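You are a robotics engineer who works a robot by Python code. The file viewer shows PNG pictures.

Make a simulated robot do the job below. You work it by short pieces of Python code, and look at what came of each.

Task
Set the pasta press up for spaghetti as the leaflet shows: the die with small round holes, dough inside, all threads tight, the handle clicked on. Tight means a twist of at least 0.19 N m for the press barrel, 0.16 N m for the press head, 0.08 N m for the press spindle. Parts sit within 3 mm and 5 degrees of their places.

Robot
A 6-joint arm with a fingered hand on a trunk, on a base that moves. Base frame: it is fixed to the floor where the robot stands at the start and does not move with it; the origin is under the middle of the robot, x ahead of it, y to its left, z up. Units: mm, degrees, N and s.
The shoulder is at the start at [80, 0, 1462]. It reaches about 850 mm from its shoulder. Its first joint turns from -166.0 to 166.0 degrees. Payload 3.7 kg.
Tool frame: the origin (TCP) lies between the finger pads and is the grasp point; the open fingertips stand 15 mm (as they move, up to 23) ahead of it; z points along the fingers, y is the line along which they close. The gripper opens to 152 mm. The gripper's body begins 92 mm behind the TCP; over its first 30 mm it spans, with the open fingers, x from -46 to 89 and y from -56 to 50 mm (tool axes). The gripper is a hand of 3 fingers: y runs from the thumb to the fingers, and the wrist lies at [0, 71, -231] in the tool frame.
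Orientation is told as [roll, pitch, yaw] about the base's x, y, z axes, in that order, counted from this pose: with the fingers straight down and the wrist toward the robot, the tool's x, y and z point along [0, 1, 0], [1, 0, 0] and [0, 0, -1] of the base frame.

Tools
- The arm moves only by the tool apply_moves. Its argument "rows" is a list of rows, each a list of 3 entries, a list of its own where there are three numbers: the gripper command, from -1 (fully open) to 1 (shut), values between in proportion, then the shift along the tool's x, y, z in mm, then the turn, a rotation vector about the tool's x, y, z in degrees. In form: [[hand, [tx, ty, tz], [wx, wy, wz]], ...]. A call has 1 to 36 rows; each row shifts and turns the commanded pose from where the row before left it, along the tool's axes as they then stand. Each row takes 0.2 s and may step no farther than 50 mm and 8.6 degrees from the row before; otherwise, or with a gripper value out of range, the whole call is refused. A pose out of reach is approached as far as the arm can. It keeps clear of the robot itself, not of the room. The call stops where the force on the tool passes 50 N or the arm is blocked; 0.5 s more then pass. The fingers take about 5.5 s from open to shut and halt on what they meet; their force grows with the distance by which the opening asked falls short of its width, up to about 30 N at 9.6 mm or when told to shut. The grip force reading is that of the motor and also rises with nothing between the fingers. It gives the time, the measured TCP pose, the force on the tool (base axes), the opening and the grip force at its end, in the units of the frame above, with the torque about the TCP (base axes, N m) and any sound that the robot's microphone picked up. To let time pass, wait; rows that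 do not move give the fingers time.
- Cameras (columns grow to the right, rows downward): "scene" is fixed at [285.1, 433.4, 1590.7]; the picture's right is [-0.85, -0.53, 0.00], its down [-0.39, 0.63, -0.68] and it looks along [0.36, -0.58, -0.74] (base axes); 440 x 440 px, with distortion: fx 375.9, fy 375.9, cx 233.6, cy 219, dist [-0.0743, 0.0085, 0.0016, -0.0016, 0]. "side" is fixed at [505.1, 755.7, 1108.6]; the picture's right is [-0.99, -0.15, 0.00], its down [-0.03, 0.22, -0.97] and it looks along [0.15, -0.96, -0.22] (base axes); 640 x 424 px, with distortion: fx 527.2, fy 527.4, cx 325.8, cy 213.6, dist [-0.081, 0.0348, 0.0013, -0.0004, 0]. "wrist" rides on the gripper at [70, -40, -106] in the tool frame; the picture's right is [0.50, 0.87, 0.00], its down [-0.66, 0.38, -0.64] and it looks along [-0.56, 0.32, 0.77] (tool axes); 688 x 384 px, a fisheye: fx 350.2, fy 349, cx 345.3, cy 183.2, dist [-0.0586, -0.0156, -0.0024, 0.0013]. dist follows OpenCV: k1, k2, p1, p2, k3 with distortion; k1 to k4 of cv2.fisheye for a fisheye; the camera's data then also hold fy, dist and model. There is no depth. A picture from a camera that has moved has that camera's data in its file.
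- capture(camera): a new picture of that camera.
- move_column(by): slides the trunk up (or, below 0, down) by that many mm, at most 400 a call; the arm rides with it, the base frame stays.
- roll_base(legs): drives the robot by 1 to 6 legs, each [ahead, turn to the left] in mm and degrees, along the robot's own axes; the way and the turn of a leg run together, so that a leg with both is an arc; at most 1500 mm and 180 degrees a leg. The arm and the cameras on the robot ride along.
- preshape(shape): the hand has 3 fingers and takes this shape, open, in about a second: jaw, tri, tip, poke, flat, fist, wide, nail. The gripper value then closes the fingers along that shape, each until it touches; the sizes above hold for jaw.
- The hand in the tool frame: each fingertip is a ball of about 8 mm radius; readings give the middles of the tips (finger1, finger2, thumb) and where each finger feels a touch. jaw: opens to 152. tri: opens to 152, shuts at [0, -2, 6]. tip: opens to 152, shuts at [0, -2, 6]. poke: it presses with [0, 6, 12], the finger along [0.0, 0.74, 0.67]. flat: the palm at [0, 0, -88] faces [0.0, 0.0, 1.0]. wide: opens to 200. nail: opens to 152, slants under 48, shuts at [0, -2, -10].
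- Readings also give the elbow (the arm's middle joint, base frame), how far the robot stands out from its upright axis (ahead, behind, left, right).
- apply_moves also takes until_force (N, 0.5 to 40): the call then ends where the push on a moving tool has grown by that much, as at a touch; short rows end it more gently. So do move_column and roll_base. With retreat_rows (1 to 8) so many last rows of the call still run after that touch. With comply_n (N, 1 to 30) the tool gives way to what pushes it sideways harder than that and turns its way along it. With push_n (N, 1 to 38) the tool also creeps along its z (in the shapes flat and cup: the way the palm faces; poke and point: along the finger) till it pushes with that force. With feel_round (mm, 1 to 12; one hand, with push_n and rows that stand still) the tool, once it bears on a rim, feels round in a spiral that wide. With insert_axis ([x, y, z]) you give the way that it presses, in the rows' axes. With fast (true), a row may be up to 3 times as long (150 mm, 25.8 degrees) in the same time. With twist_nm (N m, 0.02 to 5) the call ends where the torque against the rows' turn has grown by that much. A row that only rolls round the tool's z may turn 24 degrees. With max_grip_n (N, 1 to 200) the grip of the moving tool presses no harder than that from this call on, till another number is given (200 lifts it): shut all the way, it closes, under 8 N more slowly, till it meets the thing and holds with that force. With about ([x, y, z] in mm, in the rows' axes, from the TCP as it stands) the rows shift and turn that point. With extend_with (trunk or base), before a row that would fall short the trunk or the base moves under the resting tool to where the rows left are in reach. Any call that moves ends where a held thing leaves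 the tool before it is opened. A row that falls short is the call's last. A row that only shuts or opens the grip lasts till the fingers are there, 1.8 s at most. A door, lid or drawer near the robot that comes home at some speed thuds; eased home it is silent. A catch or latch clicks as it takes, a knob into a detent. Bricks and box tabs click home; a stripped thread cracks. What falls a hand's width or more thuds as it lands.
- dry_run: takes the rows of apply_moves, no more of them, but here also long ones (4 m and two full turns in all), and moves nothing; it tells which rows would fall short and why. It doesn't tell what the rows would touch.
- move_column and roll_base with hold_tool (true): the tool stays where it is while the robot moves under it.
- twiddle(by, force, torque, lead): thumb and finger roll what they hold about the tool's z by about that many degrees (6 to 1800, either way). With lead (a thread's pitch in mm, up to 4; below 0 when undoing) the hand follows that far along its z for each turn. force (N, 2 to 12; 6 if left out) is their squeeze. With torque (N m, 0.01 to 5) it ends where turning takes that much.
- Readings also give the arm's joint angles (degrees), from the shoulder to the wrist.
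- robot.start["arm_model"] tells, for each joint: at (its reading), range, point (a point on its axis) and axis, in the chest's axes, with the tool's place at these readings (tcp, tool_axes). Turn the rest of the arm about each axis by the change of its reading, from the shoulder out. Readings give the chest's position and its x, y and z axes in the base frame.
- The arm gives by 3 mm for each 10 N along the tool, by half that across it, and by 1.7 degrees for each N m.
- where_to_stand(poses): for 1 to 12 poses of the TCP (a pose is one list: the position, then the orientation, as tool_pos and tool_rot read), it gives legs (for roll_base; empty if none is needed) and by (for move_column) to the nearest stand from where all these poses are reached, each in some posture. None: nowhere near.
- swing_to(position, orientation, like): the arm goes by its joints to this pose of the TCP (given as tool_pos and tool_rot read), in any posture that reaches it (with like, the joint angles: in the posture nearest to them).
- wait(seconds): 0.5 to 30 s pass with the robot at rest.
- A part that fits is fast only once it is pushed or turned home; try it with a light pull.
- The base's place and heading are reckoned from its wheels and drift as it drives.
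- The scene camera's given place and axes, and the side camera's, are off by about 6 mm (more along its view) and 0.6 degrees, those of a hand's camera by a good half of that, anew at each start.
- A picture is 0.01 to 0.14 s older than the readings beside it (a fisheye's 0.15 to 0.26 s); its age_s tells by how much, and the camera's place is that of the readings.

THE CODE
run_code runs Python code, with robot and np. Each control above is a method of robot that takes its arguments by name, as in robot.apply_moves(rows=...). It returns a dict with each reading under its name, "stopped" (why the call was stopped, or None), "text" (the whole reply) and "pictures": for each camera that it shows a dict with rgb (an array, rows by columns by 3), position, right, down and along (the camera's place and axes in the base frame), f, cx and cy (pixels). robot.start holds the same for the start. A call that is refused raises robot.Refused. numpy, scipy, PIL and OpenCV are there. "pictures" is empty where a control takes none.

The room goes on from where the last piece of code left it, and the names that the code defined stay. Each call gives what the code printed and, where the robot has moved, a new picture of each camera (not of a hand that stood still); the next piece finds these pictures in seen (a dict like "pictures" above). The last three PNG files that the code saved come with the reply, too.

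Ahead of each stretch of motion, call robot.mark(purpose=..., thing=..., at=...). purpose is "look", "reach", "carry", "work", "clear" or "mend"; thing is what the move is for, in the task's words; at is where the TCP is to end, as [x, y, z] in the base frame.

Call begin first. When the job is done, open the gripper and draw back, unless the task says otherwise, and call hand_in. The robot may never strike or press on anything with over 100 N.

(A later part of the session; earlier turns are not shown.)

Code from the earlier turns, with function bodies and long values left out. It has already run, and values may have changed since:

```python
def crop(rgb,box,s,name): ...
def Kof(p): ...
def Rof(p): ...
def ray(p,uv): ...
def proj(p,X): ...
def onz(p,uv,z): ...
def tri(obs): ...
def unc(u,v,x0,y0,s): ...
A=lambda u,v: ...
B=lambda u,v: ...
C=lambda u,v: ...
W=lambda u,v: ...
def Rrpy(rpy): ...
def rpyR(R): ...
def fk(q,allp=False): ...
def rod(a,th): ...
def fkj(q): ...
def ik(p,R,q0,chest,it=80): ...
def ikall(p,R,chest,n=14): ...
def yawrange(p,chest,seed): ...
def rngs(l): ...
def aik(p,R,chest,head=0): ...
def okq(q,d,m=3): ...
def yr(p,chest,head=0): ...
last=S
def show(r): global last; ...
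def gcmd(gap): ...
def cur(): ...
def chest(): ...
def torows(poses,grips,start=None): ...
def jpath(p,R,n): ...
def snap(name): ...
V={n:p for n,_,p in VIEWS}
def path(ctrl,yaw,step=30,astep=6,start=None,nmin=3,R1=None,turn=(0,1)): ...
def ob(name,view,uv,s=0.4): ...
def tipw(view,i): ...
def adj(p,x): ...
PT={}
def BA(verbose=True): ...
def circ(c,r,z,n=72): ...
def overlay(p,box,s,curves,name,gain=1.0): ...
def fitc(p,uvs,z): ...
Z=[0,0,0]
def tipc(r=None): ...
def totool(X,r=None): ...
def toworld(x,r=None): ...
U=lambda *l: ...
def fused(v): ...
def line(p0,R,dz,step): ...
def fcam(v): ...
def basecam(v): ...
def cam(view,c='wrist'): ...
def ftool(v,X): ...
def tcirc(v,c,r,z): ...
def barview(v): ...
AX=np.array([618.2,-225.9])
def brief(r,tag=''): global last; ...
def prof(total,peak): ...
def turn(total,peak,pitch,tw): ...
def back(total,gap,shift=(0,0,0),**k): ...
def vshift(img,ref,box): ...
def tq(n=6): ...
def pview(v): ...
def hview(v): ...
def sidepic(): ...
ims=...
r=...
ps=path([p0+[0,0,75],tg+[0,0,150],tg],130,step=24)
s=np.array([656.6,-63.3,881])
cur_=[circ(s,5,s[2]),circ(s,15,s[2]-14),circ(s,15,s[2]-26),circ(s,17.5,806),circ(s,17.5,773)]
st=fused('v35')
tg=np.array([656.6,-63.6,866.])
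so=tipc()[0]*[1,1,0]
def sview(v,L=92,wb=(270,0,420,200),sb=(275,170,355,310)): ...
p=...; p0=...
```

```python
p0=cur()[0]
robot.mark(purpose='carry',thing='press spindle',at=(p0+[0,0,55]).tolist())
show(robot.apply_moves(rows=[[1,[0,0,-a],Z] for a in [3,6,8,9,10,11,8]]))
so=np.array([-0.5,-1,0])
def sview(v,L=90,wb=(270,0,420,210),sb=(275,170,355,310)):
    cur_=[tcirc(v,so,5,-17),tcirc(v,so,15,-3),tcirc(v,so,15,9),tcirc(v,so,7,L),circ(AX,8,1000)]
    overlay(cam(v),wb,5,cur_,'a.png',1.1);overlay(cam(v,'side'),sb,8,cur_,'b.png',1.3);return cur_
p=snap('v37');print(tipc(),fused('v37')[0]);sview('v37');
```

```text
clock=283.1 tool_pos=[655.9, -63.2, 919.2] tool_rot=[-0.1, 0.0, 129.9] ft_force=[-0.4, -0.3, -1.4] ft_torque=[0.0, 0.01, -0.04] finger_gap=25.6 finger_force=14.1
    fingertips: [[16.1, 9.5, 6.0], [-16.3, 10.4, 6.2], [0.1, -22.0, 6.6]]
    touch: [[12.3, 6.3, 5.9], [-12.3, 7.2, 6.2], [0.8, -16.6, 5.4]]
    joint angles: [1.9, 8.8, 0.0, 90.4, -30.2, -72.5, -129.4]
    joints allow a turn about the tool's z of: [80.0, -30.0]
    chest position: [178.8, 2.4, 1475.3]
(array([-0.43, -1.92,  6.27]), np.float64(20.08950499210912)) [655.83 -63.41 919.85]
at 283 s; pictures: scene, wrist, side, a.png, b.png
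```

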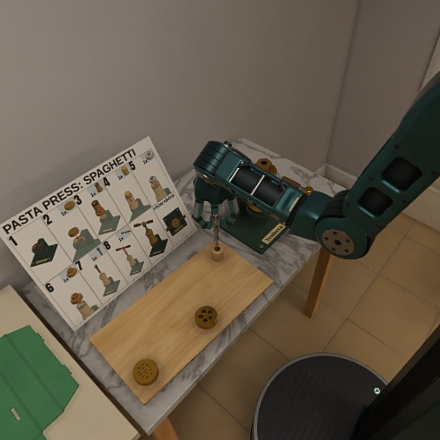

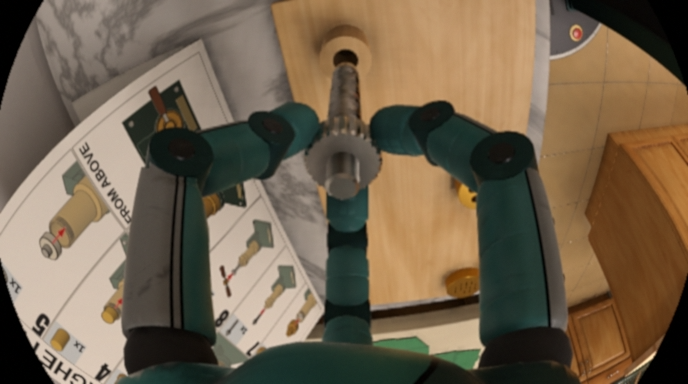

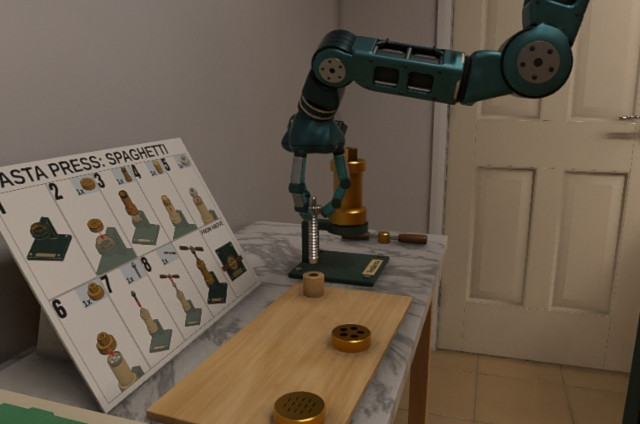

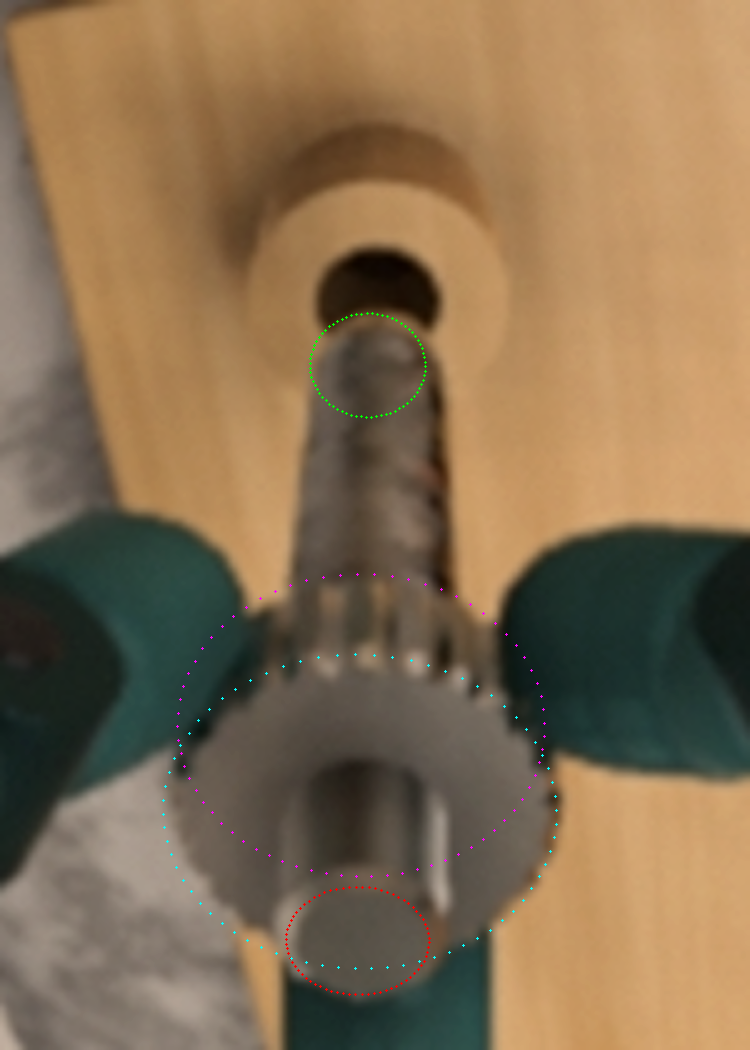

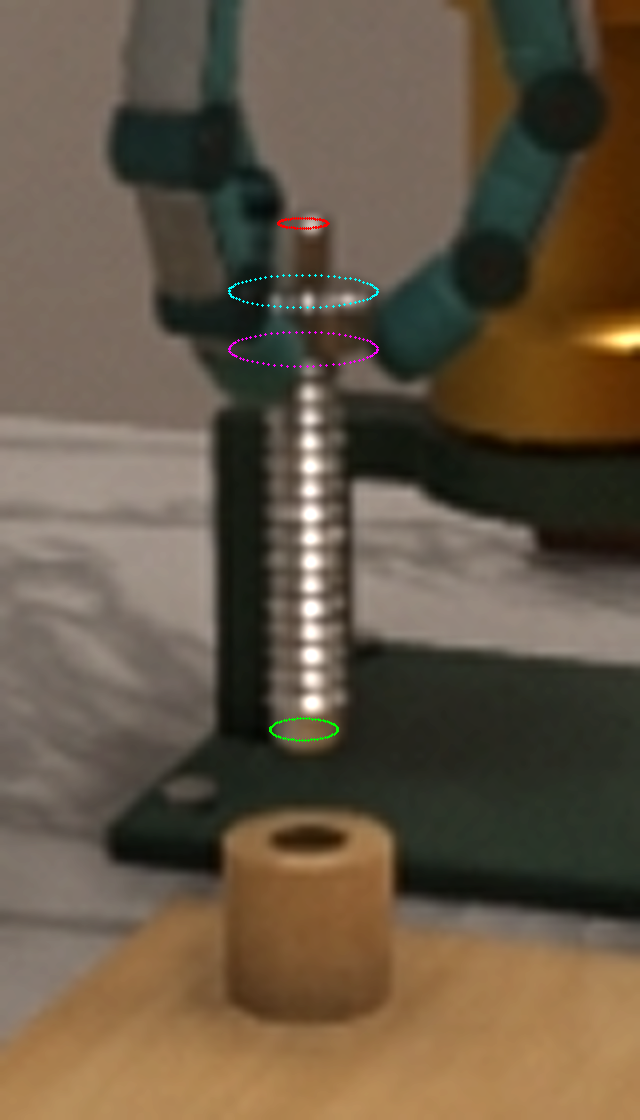

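```python
p0,R0=fused('v37');so=np.array([-0.6,-1.1,0]);off=Rrpy([0,0,132])@so
tg=np.r_[AX,1107]-off
ps=path([p0+[0,0,205],tg+[0,0,22],tg],132,step=22,start=(p0,R0))
print(np.array([p for p,_ in ps]))
rows=torows(ps,1,start=(p0,R0));d=robot.dry_run(rows=rows);print(d['text'])
if 'every row is in reach' in d['text']:
    robot.mark(purpose='carry',thing='press spindle',at=tg.tolist())
    show(robot.apply_moves(rows=rows))
    p=snap('v38');print(tipc(),fused('v38')[0],tg)
    cur_=sview('v38',91,(305,20,385,100),(310,70,390,170));overlay(cam('v38'),(305,20,385,100),12,cur_,'a.png',1.2);overlay(cam('v38','scene'),(235,100,295,180),12,cur_,'c.png',1.4)
```

```text
[[ 655.82  -63.46  929.62]
 [ 655.76  -63.7   943.84]
 [ 655.61  -64.36  961.88]
 [ 655.28  -65.7   983.08]
 [ 654.71  -68.1  1006.74]
 [ 653.76  -72.05 1032.11]
 [ 652.27  -78.3  1058.3 ]
 [ 649.95  -87.96 1084.04]
 [ 646.42 -102.73 1106.99]
 [ 641.35 -123.87 1122.59]
 [ 635.5  -148.31 1127.01]
 [ 629.96 -171.45 1126.88]
 [ 625.03 -192.04 1125.33]
 [ 620.91 -209.25 1121.87]
 [ 617.97 -221.53 1115.55]
 [ 617.02 -225.48 1107.  ]]
every row is in reach
fingertips at the last pose, as now bent (base frame): [[600.0, -229.0, 1102.0], [623.0, -206.0, 1102.0], [632.0, -241.0, 1102.0]]
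clock=286.8 tool_pos=[618.2, -224.9, 1108.3] tool_rot=[0.2, 0.1, 131.7] ft_force=[0.1, 0.7, -2.3] ft_torque=[0.01, -0.01, 0.0] finger_gap=25.6 finger_force=14.6
    fingertips: [[16.1, 9.5, 6.0], [-16.3, 10.4, 6.2], [0.1, -22.0, 6.6]]
    touch: [[12.2, 6.0, 5.4], [-11.6, 7.1, 5.9], [0.9, -16.5, 6.2]]
    joint angles: [29.0, 20.9, 0.0, 116.6, -12.7, -98.9, -167.2]
    joints allow a turn about the tool's z of: [50.0, 0.0]
    chest position: [178.7, 2.5, 1475.3]
(array([-0.43, -1.92,  6.27]), np.float64(20.08950499210912)) [ 618.76 -224.75 1108.06] [ 617.02 -225.48 1107.  ]
at 287 s; pictures: scene, wrist, side, b.png, a.png, c.png
```

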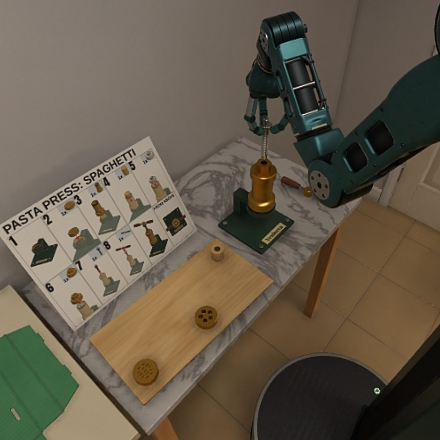

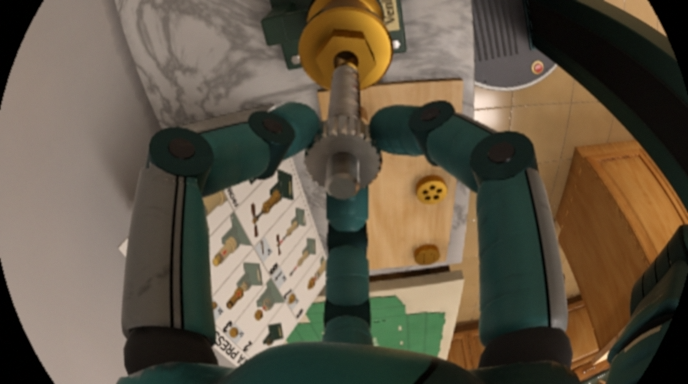

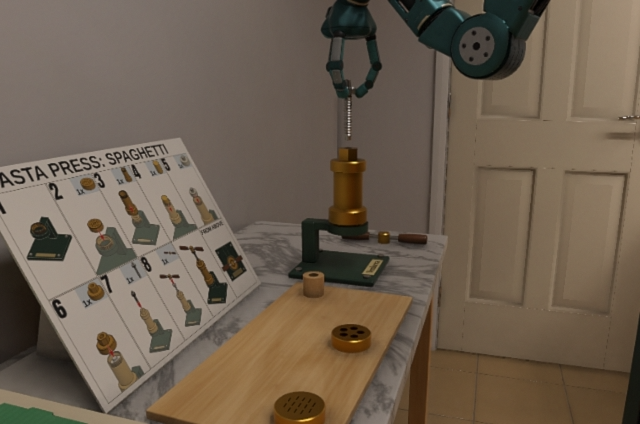

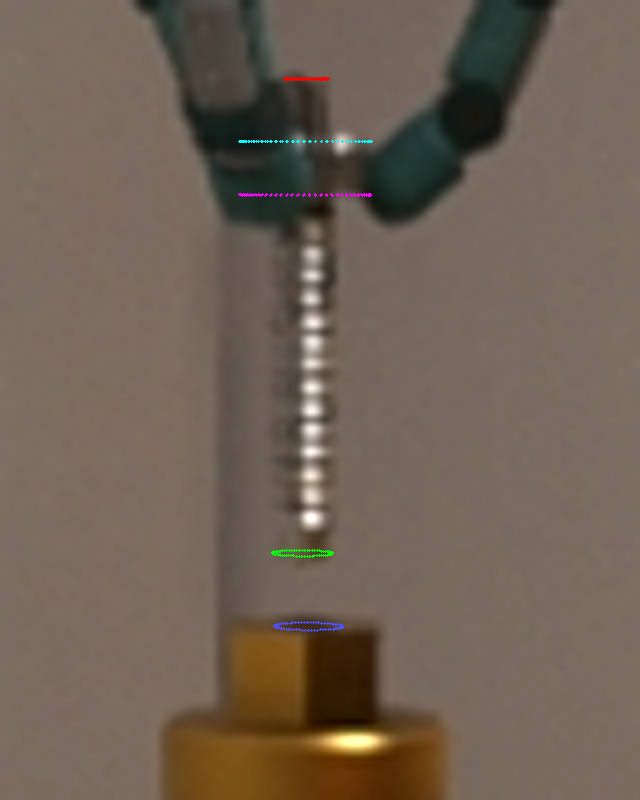

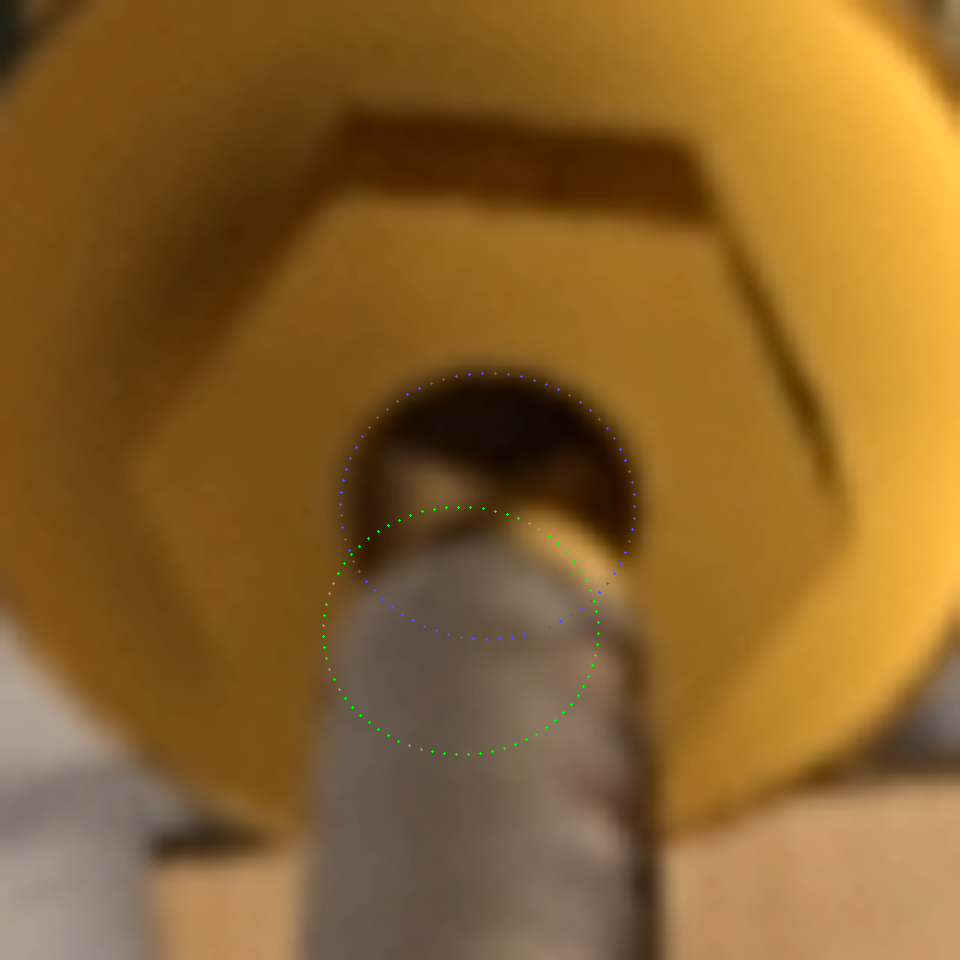

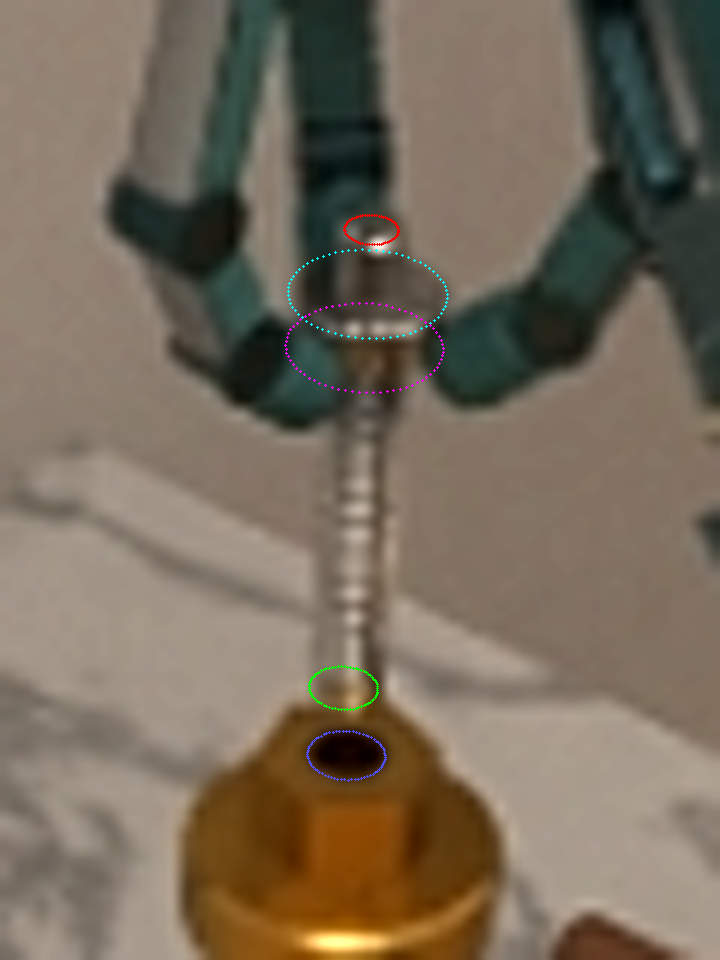

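```python
p0,R0=fused('v38');tg=p0+[-0.9,-1.3,-11]
robot.mark(purpose='carry',thing='press spindle',at=[tg[0],tg[1],1086])
ps=path([tg],132,step=4,start=(p0,R0));ps+=line(tg,ps[-1][1],-27,1.5)
show(robot.apply_moves(rows=torows(ps,1,start=(p0,R0)),until_force=3))
p=snap('v39');print(tipc(),fused('v39')[0],tg)
def sv2(v):
    cur_=sview(v,92,(285,20,405,220),(310,70,390,170));overlay(cam(v,'scene'),(235,100,295,180),11,cur_,'c.png',1.4)
sv2('v39')
```

```text
clock=290.3 tool_pos=[617.9, -225.2, 1083.6] tool_rot=[0.2, 0.3, 132.3] ft_force=[0.7, 1.4, 0.2] ft_torque=[0.01, -0.04, 0.02] finger_gap=25.2 finger_force=13.7
    fingertips: [[15.7, 9.5, 6.3], [-16.3, 10.4, 6.2], [0.1, -22.0, 6.6]]
    touch: [[11.8, 6.3, 5.5], [-11.7, 7.2, 6.3], [0.9, -15.5, 6.3]]
    joint angles: [29.3, 18.2, 0.0, 114.7, -12.1, -94.1, -166.7]
    joints allow a turn about the tool's z of: [60.0, 0.0]
    chest position: [178.7, 2.6, 1475.2]
    stopped in row 15: the force on the tool changed by as much as was asked; the commanded pose now lies on the row's line, as far along as the tool got
(array([-0.64, -2.02,  6.37]), np.float64(19.99128874592785)) [ 617.46 -225.22 1084.07] [ 617.86 -226.05 1097.06]
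at 290 s; pictures: scene, wrist, side, a.png, b.png, c.png
```

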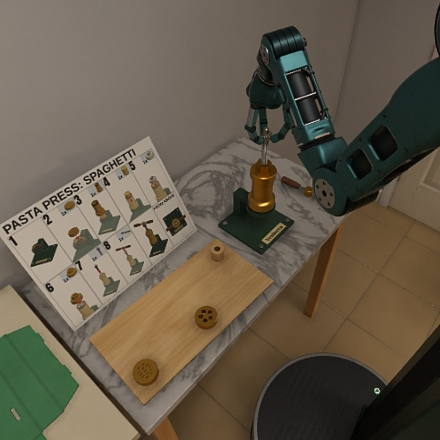

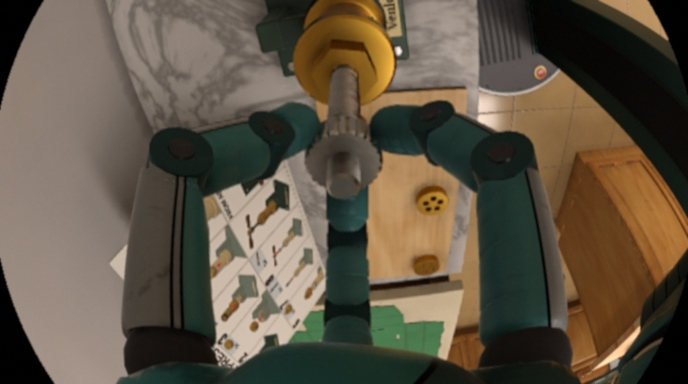

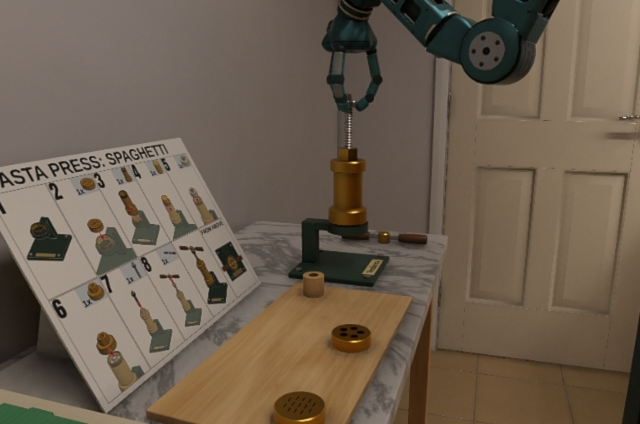

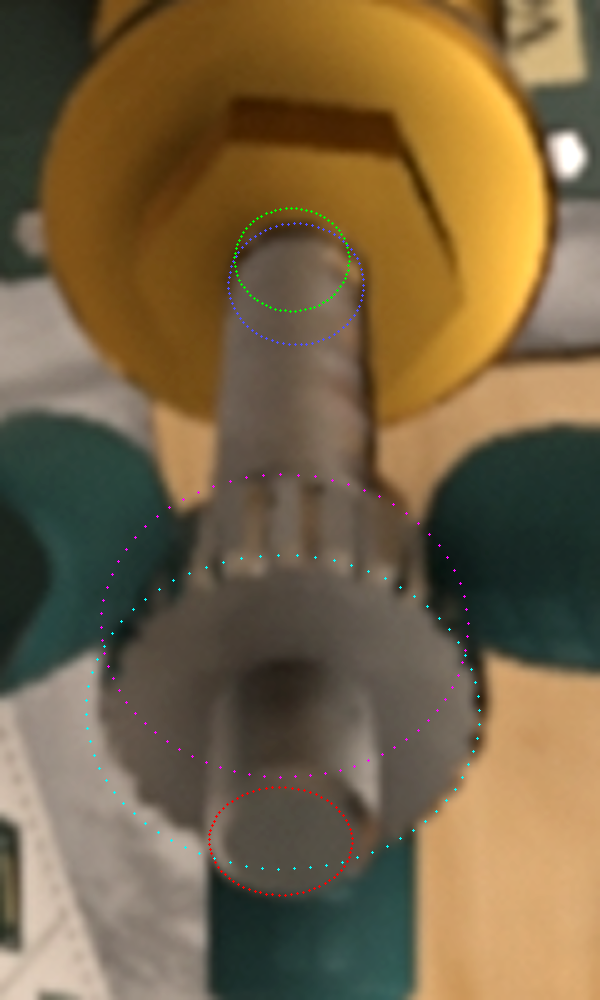

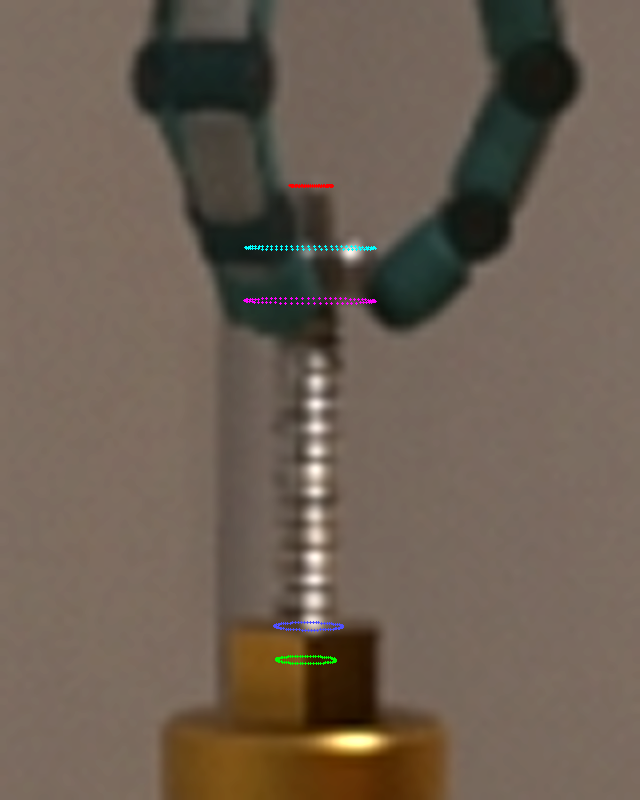

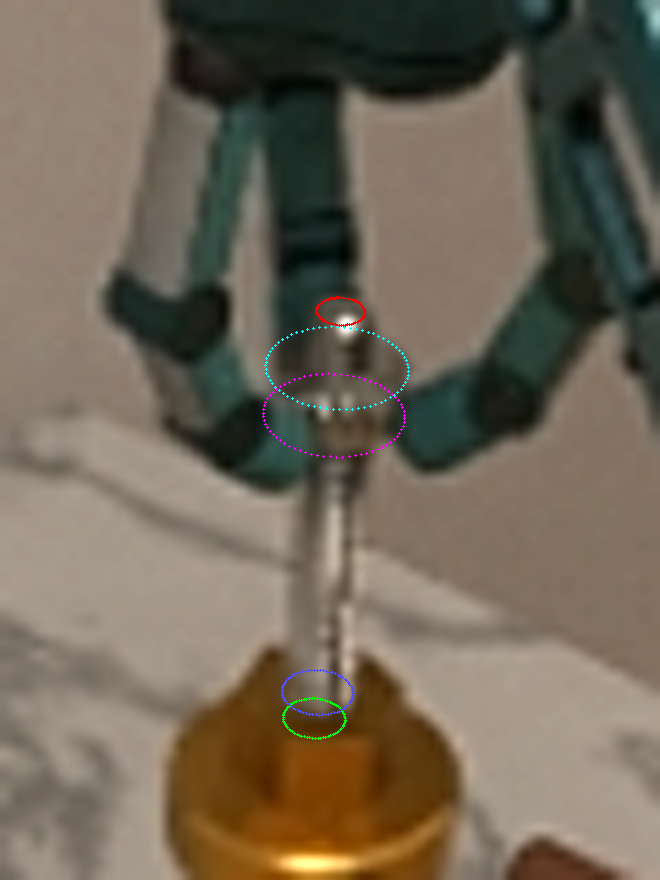

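```python
def ylim(z):
    for y in np.arange(100,40,-1.):
        q,d=aik([*AX,z],Rrpy([0,0,y]),chest())
        if q[5]<-113: return y+1
print([(z,ylim(z)) for z in (1084,1078,1072,1064)], aik([*AX,1084],Rrpy([0,0,135]),chest()))
robot.mark(purpose='work',thing='press spindle',at=[618,-226,1064])
yl=ylim(1084);yaw=132.3
r=brief(robot.apply_moves(rows=[[1,[0,0,0.3],[0,0,2]]]+[[1,[0,0,a*5/360],[0,0,a]] for a in prof(yaw-2-yl,7)],push_n=2.5,twist_nm=0.1,about=[-0.5,-1.2,0]))
tot=yaw-yl
p=snap('v40');print(tipc(),fused('v40')[0]);sv2('v40')
```

```text
[(1084, np.float64(76.0)), (1078, np.float64(74.0)), (1072, np.float64(72.0)), (1064, np.float64(70.0))] (array([  30.01,   18.47,    0.  ,  114.25,   -9.57,  -93.64, -169.02]), np.float64(391.8690859886683))
 292.8 [617.5, -224.9, 1082.4] [-0.2, 0.2, 76.2] F [2.3, 2.0, 0.5] T [0.02, 0.01, 0.03] gap 25.4 13.9 []
(array([-0.67, -2.04,  6.23]), np.float64(19.975896945161686)) [ 617.87 -223.79 1082.63]
at 293 s; pictures: scene, wrist, side, a.png, b.png, c.png
```

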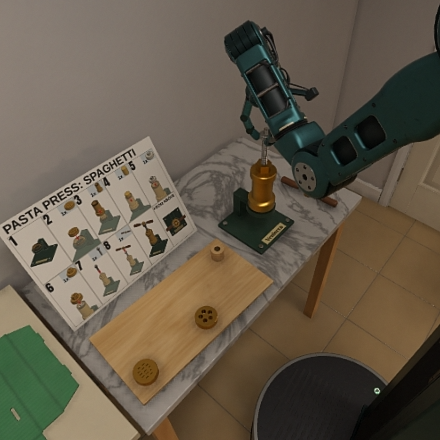

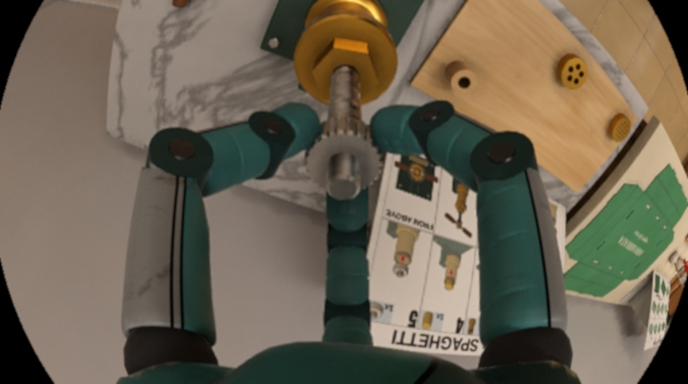

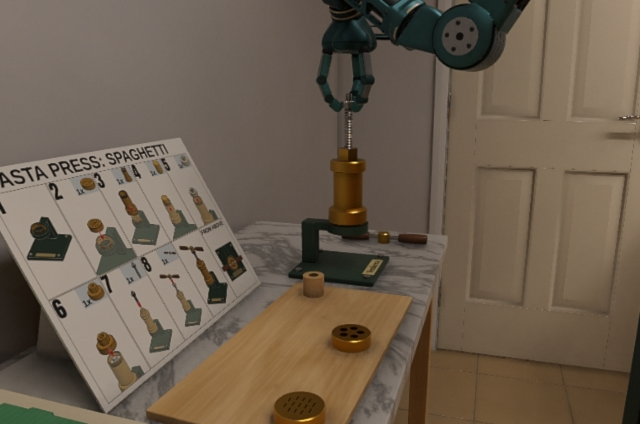

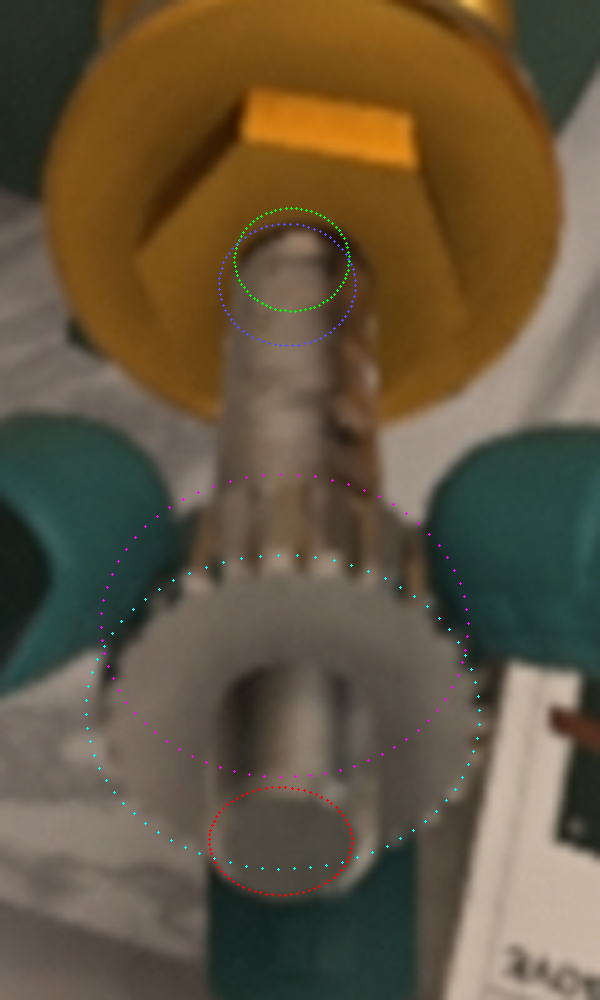

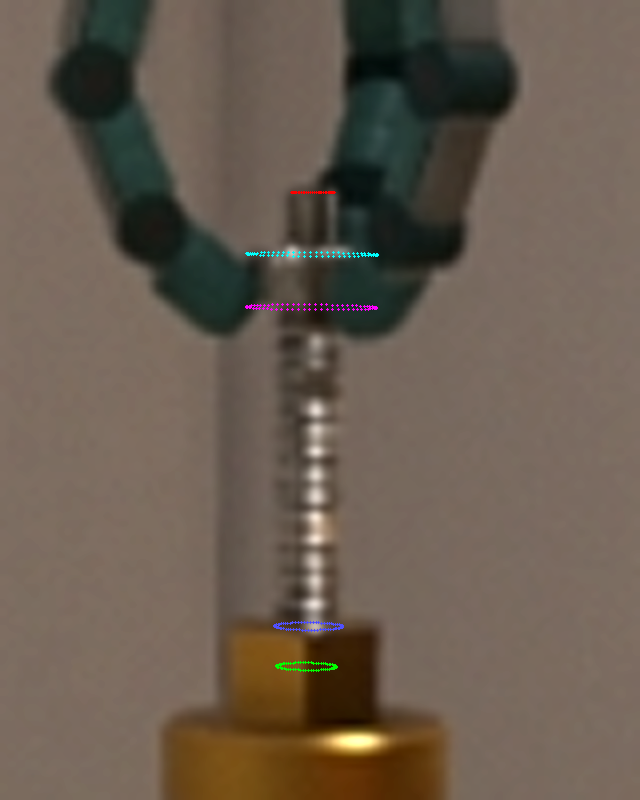

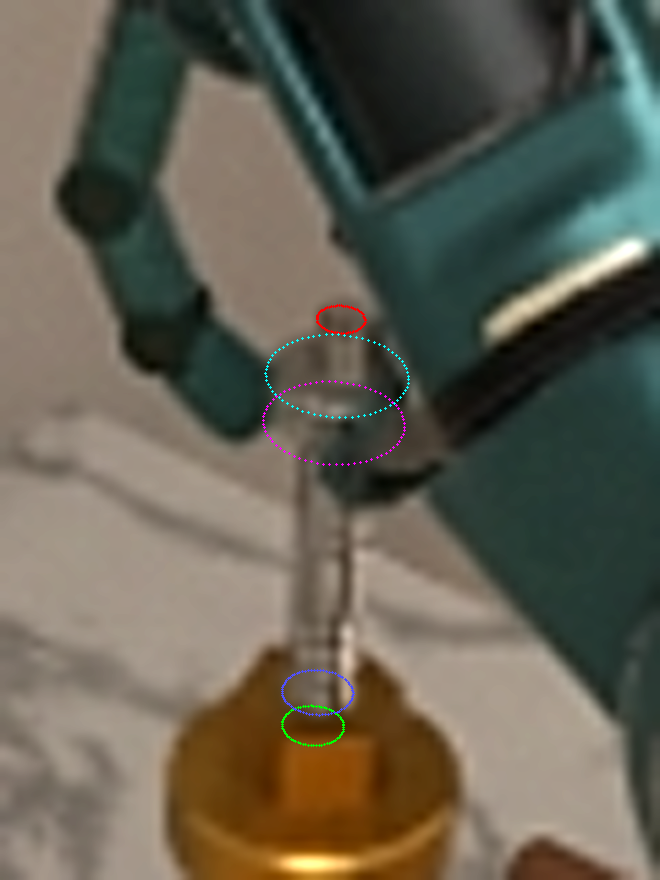

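```python
YH=135.5;yaw=yl
def strokes(n,peak,first=(0,0,0),pitch=5,tw=0.09):
    global yaw,tot
    for i in range(n):
        back(YH-yaw,38,shift=first if i==0 else (0,0,0),max_grip_n=8)
        print('   turned',round(tot),tipc(),last.get('touch'))
        if last['finger_force']<4 or not 23<last['finger_gap']<32: return False
        yaw=ylim(last['tool_pos'][2])
        r=turn(YH-yaw,peak,pitch,tw)
        if r['stopped']: yaw=r['tool_rot'][2]
        tot+=YH-yaw
        if r['stopped'] or abs(r['ft_torque'][2])>0.1 or np.linalg.norm(r['ft_force'])>10: return False
    return True
strokes(5,10.5,(-0.5,-1.2,-1.5))
so=np.zeros(3)
def sview(v,L=92,wb=(270,0,420,210),sb=(275,170,355,310)):
    cur_=[tcirc(v,so,5,-15),tcirc(v,so,15,-1),tcirc(v,so,15,11),circ(AX,8,1000)]
    overlay(cam(v),wb,5,cur_,'a.png',1.1);overlay(cam(v,'side'),sb,8,cur_,'b.png',1.3);return cur_
p=snap('v41');print(tipc(),fused('v41')[0]);sview('v41',92,(285,20,405,220),(310,70,390,170));
```

```text
back 296.0 [617.9, -226.0, 1083.3] [0.1, -0.1, 135.4] F [-0.6, 0.5, -0.1] T [-0.01, 0.01, 0.01] gap 24.5 5.4 []
   turned 56 (array([-1.3 , -0.06,  5.6 ]), np.float64(21.04430110694213)) [[11.8, 7.4, 5.7], [-13.5, 7.6, 6.5], [-0.7, -15.5, 5.2]]
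turn 297.9 [617.9, -225.7, 1082.6] [-0.1, -0.2, 75.8] F [-0.3, -0.8, -0.5] T [-0.01, 0.0, 0.03] gap 24.4 8.1 []
back 301.2 [617.8, -225.8, 1082.4] [0.0, -0.1, 135.5] F [0.6, -0.7, -0.1] T [0.02, 0.01, 0.04] gap 24.1 6.0 []
   turned 116 (array([-1.5 ,  0.06,  6.23]), np.float64(21.17044547192127)) [[12.4, 7.9, 6.4], [-12.9, 6.9, 7.5], [-0.6, -15.2, 6.2]]
turn 303.1 [618.2, -225.5, 1081.9] [-0.1, 0.3, 74.8] F [0.2, 3.2, 0.7] T [0.01, 0.03, 0.05] gap 23.0 8.4 []
back 306.8 [617.8, -227.1, 1082.3] [0.1, -0.2, 135.4] F [-0.3, 0.0, 0.5] T [0.02, -0.02, 0.0] gap 28.1 5.2 []
   turned 176 (array([-0.67, -0.32,  6.37]), np.float64(21.09320733938871)) [[11.9, 6.6, 5.7], [-14.0, 8.3, 5.5], [0.0, -14.4, 6.7]]
turn 308.6 [617.4, -226.9, 1080.9] [-0.1, 0.3, 75.1] F [0.0, 0.9, -0.2] T [-0.01, -0.03, 0.01] gap 27.2 7.7 []
back 312.1 [617.6, -226.8, 1080.8] [0.2, 0.0, 135.4] F [-0.4, -0.2, -1.2] T [0.0, 0.0, 0.01] gap 26.3 5.4 []
   turned 237 (array([ 0.03, -1.06,  6.1 ]), np.float64(20.845594202933412)) [[11.7, 7.2, 5.7], [-12.8, 6.4, 5.4], [-1.0, -14.5, 5.9]]
turn 314.0 [617.8, -226.5, 1081.0] [-0.4, 0.2, 75.2] F [1.2, 0.9, -0.4] T [0.0, 0.01, 0.01] gap 25.5 5.4 []
back 317.7 [617.5, -226.8, 1080.3] [0.2, 0.0, 135.2] F [0.9, -1.2, 0.1] T [-0.05, 0.0, -0.01] gap 24.7 8.2 []
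   turned 297 (array([-0.2 , -0.79,  6.43]), np.float64(20.908406869192145)) [[12.2, 8.2, 5.9], [-12.6, 8.2, 6.7], [0.6, -15.3, 6.3]]
turn 319.5 [617.6, -226.1, 1079.7] [-0.2, 0.1, 74.7] F [-0.2, 0.7, -0.2] T [0.04, 0.01, 0.01] gap 25.0 7.5 []
(array([-0.15,  0.68,  6.2 ]), np.float64(20.177313107968)) [ 618.03 -225.84 1080.47]
at 319 s; pictures: scene, wrist, side, a.png, b.png
```

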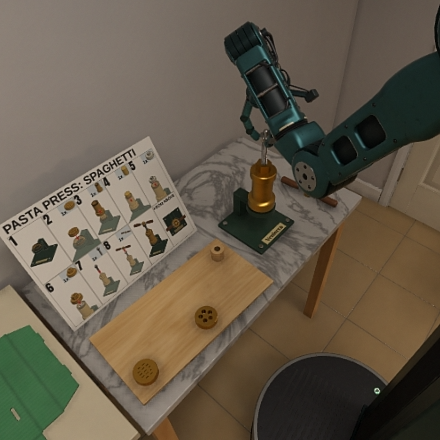

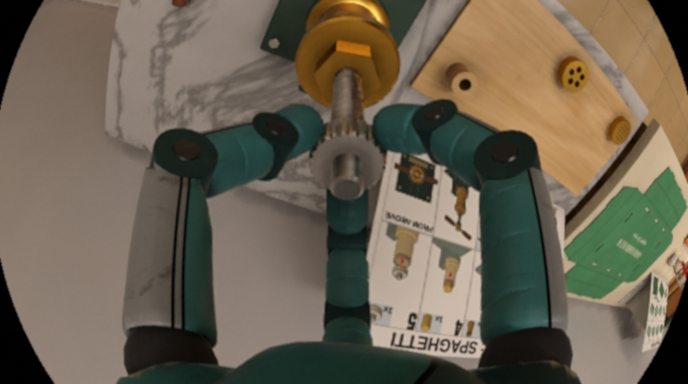

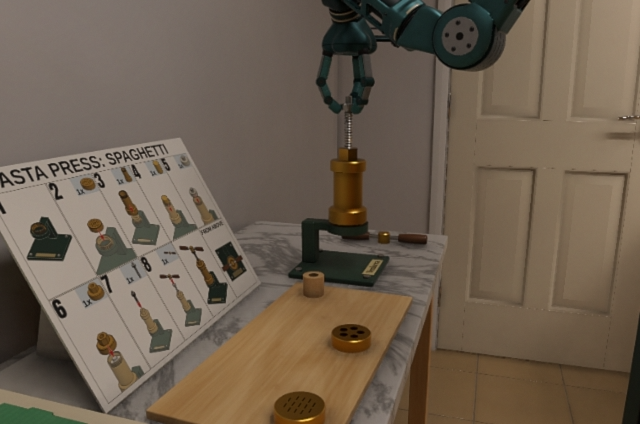

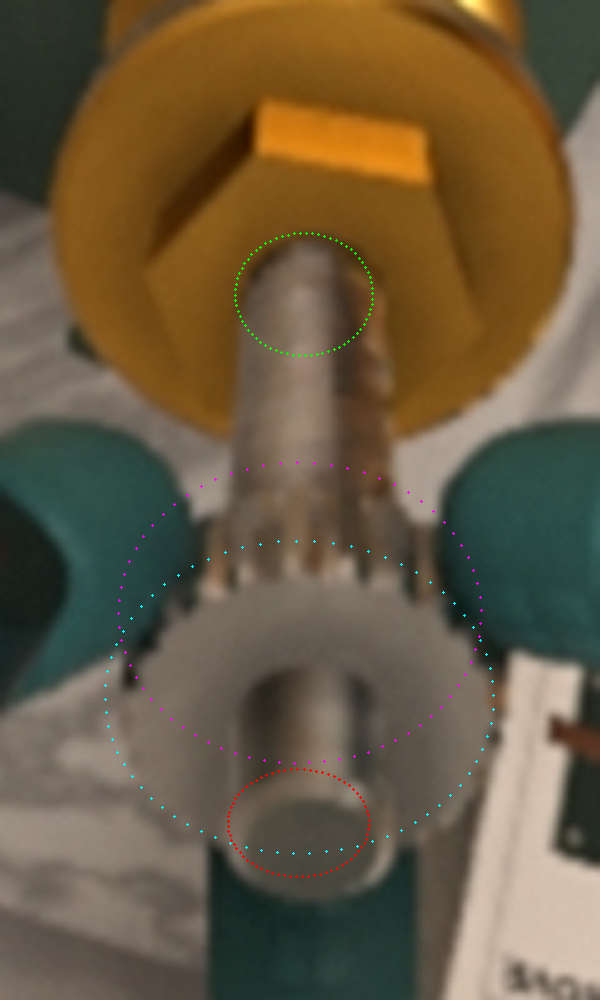

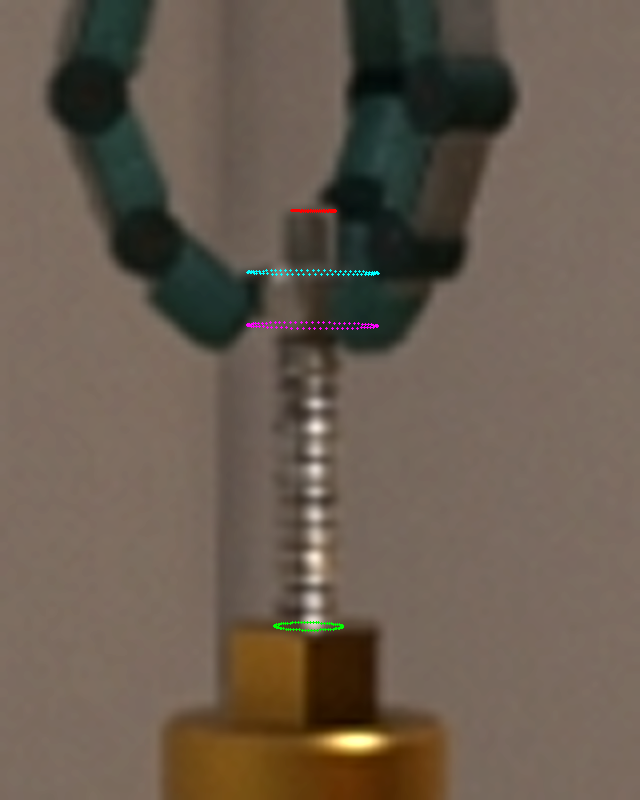

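```python
strokes(6,10.5,(0,0,-0.7))
p=snap('v42');print(tot,tipc(),fused('v42')[0]);sview('v42',92,(285,20,405,220),(310,70,390,170));
crop(np.hstack([V[v]['side']['rgb'][80:160,333:365] for v in ['v40','v41','v42']]),(0,0,96,80),12,'c.png')
```

```text
back 323.0 [617.4, -226.7, 1080.2] [0.2, 0.3, 135.4] F [0.4, 1.9, 1.0] T [-0.04, -0.01, 0.01] gap 23.9 7.9 []
   turned 358 (array([-0.18, -0.13,  6.13]), np.float64(20.57113592272375)) [[12.7, 7.6, 5.6], [-12.7, 7.6, 5.1], [0.3, -14.8, 5.7]]
turn 324.8 [617.5, -226.8, 1079.2] [-0.3, 0.2, 74.9] F [-0.9, 0.9, 0.3] T [-0.02, 0.04, -0.02] gap 24.0 8.2 []
back 328.3 [617.6, -227.2, 1079.3] [0.1, -0.1, 135.4] F [0.6, -0.6, -0.2] T [-0.01, -0.03, -0.01] gap 24.0 7.8 []
   turned 418 (array([-1.05,  0.38,  5.67]), np.float64(21.11851548734848)) [[11.9, 6.9, 6.0], [-13.9, 6.7, 6.1], [-1.1, -14.3, 6.6]]
turn 330.1 [617.3, -226.7, 1078.7] [-0.1, 0.3, 75.1] F [-0.8, 0.8, 0.4] T [-0.01, 0.01, 0.02] gap 24.1 8.0 []
back 333.8 [618.2, -226.7, 1079.1] [0.1, 0.0, 135.5] F [1.4, 0.7, 0.5] T [0.0, -0.06, 0.0] gap 23.4 6.6 []
   turned 479 (array([-0.93,  1.13,  6.07]), np.float64(20.85271857973929)) [[12.2, 8.0, 5.6], [-13.2, 9.2, 5.5], [0.0, -13.6, 6.6]]
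turn 335.5 [617.9, -225.6, 1078.3] [-0.4, 0.0, 75.1] F [-0.4, 0.7, 0.6] T [0.01, -0.01, 0.03] gap 23.9 7.6 []
back 339.1 [618.2, -226.1, 1078.0] [0.2, -0.1, 135.4] F [1.0, 0.0, 0.0] T [-0.02, 0.03, -0.01] gap 27.1 8.0 []
   turned 539 (array([-1.17, -0.38,  5.77]), np.float64(20.766922503807123)) [[11.6, 8.1, 6.0], [-13.9, 7.9, 4.7], [-0.1, -15.7, 5.7]]
turn 340.9 [617.7, -227.0, 1077.6] [-0.1, 0.1, 74.9] F [-1.8, -0.1, 0.1] T [0.02, 0.01, 0.05] gap 27.1 8.2 []
back 344.4 [617.5, -227.2, 1077.2] [0.1, -0.1, 135.3] F [-0.5, 1.3, -1.2] T [-0.03, 0.01, 0.01] gap 26.7 5.1 []
   turned 600 (array([-0.89,  0.1 ,  6.47]), np.float64(21.234343621391147)) [[11.6, 6.9, 5.3], [-13.3, 6.8, 6.3], [-1.2, -15.0, 5.9]]
turn 346.3 [618.3, -227.0, 1077.4] [-0.2, 0.1, 74.0] F [-0.7, 2.7, 0.5] T [-0.03, 0.05, 0.03] gap 26.0 8.0 []
back 349.7 [618.9, -227.7, 1075.9] [0.1, 0.2, 135.4] F [0.5, -0.2, -0.1] T [0.0, 0.01, 0.01] gap 24.2 4.8 []
   turned 661 (array([-0.77,  0.17,  6.83]), np.float64(21.299295916032598)) [[11.1, 7.9, 6.2], [-14.0, 8.9, 6.1], [-0.5, -13.6, 6.4]]
turn 351.5 [617.8, -225.9, 1076.5] [-0.3, 0.0, 73.8] F [-0.6, 1.0, 0.2] T [-0.02, 0.05, 0.02] gap 24.2 5.3 []
722.8 (array([-0.77,  0.52,  6.77]), np.float64(21.131631661624123)) [ 617.45 -225.7  1076.79]
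at 352 s; pictures: scene, wrist, side, a.png, b.png, c.png
```

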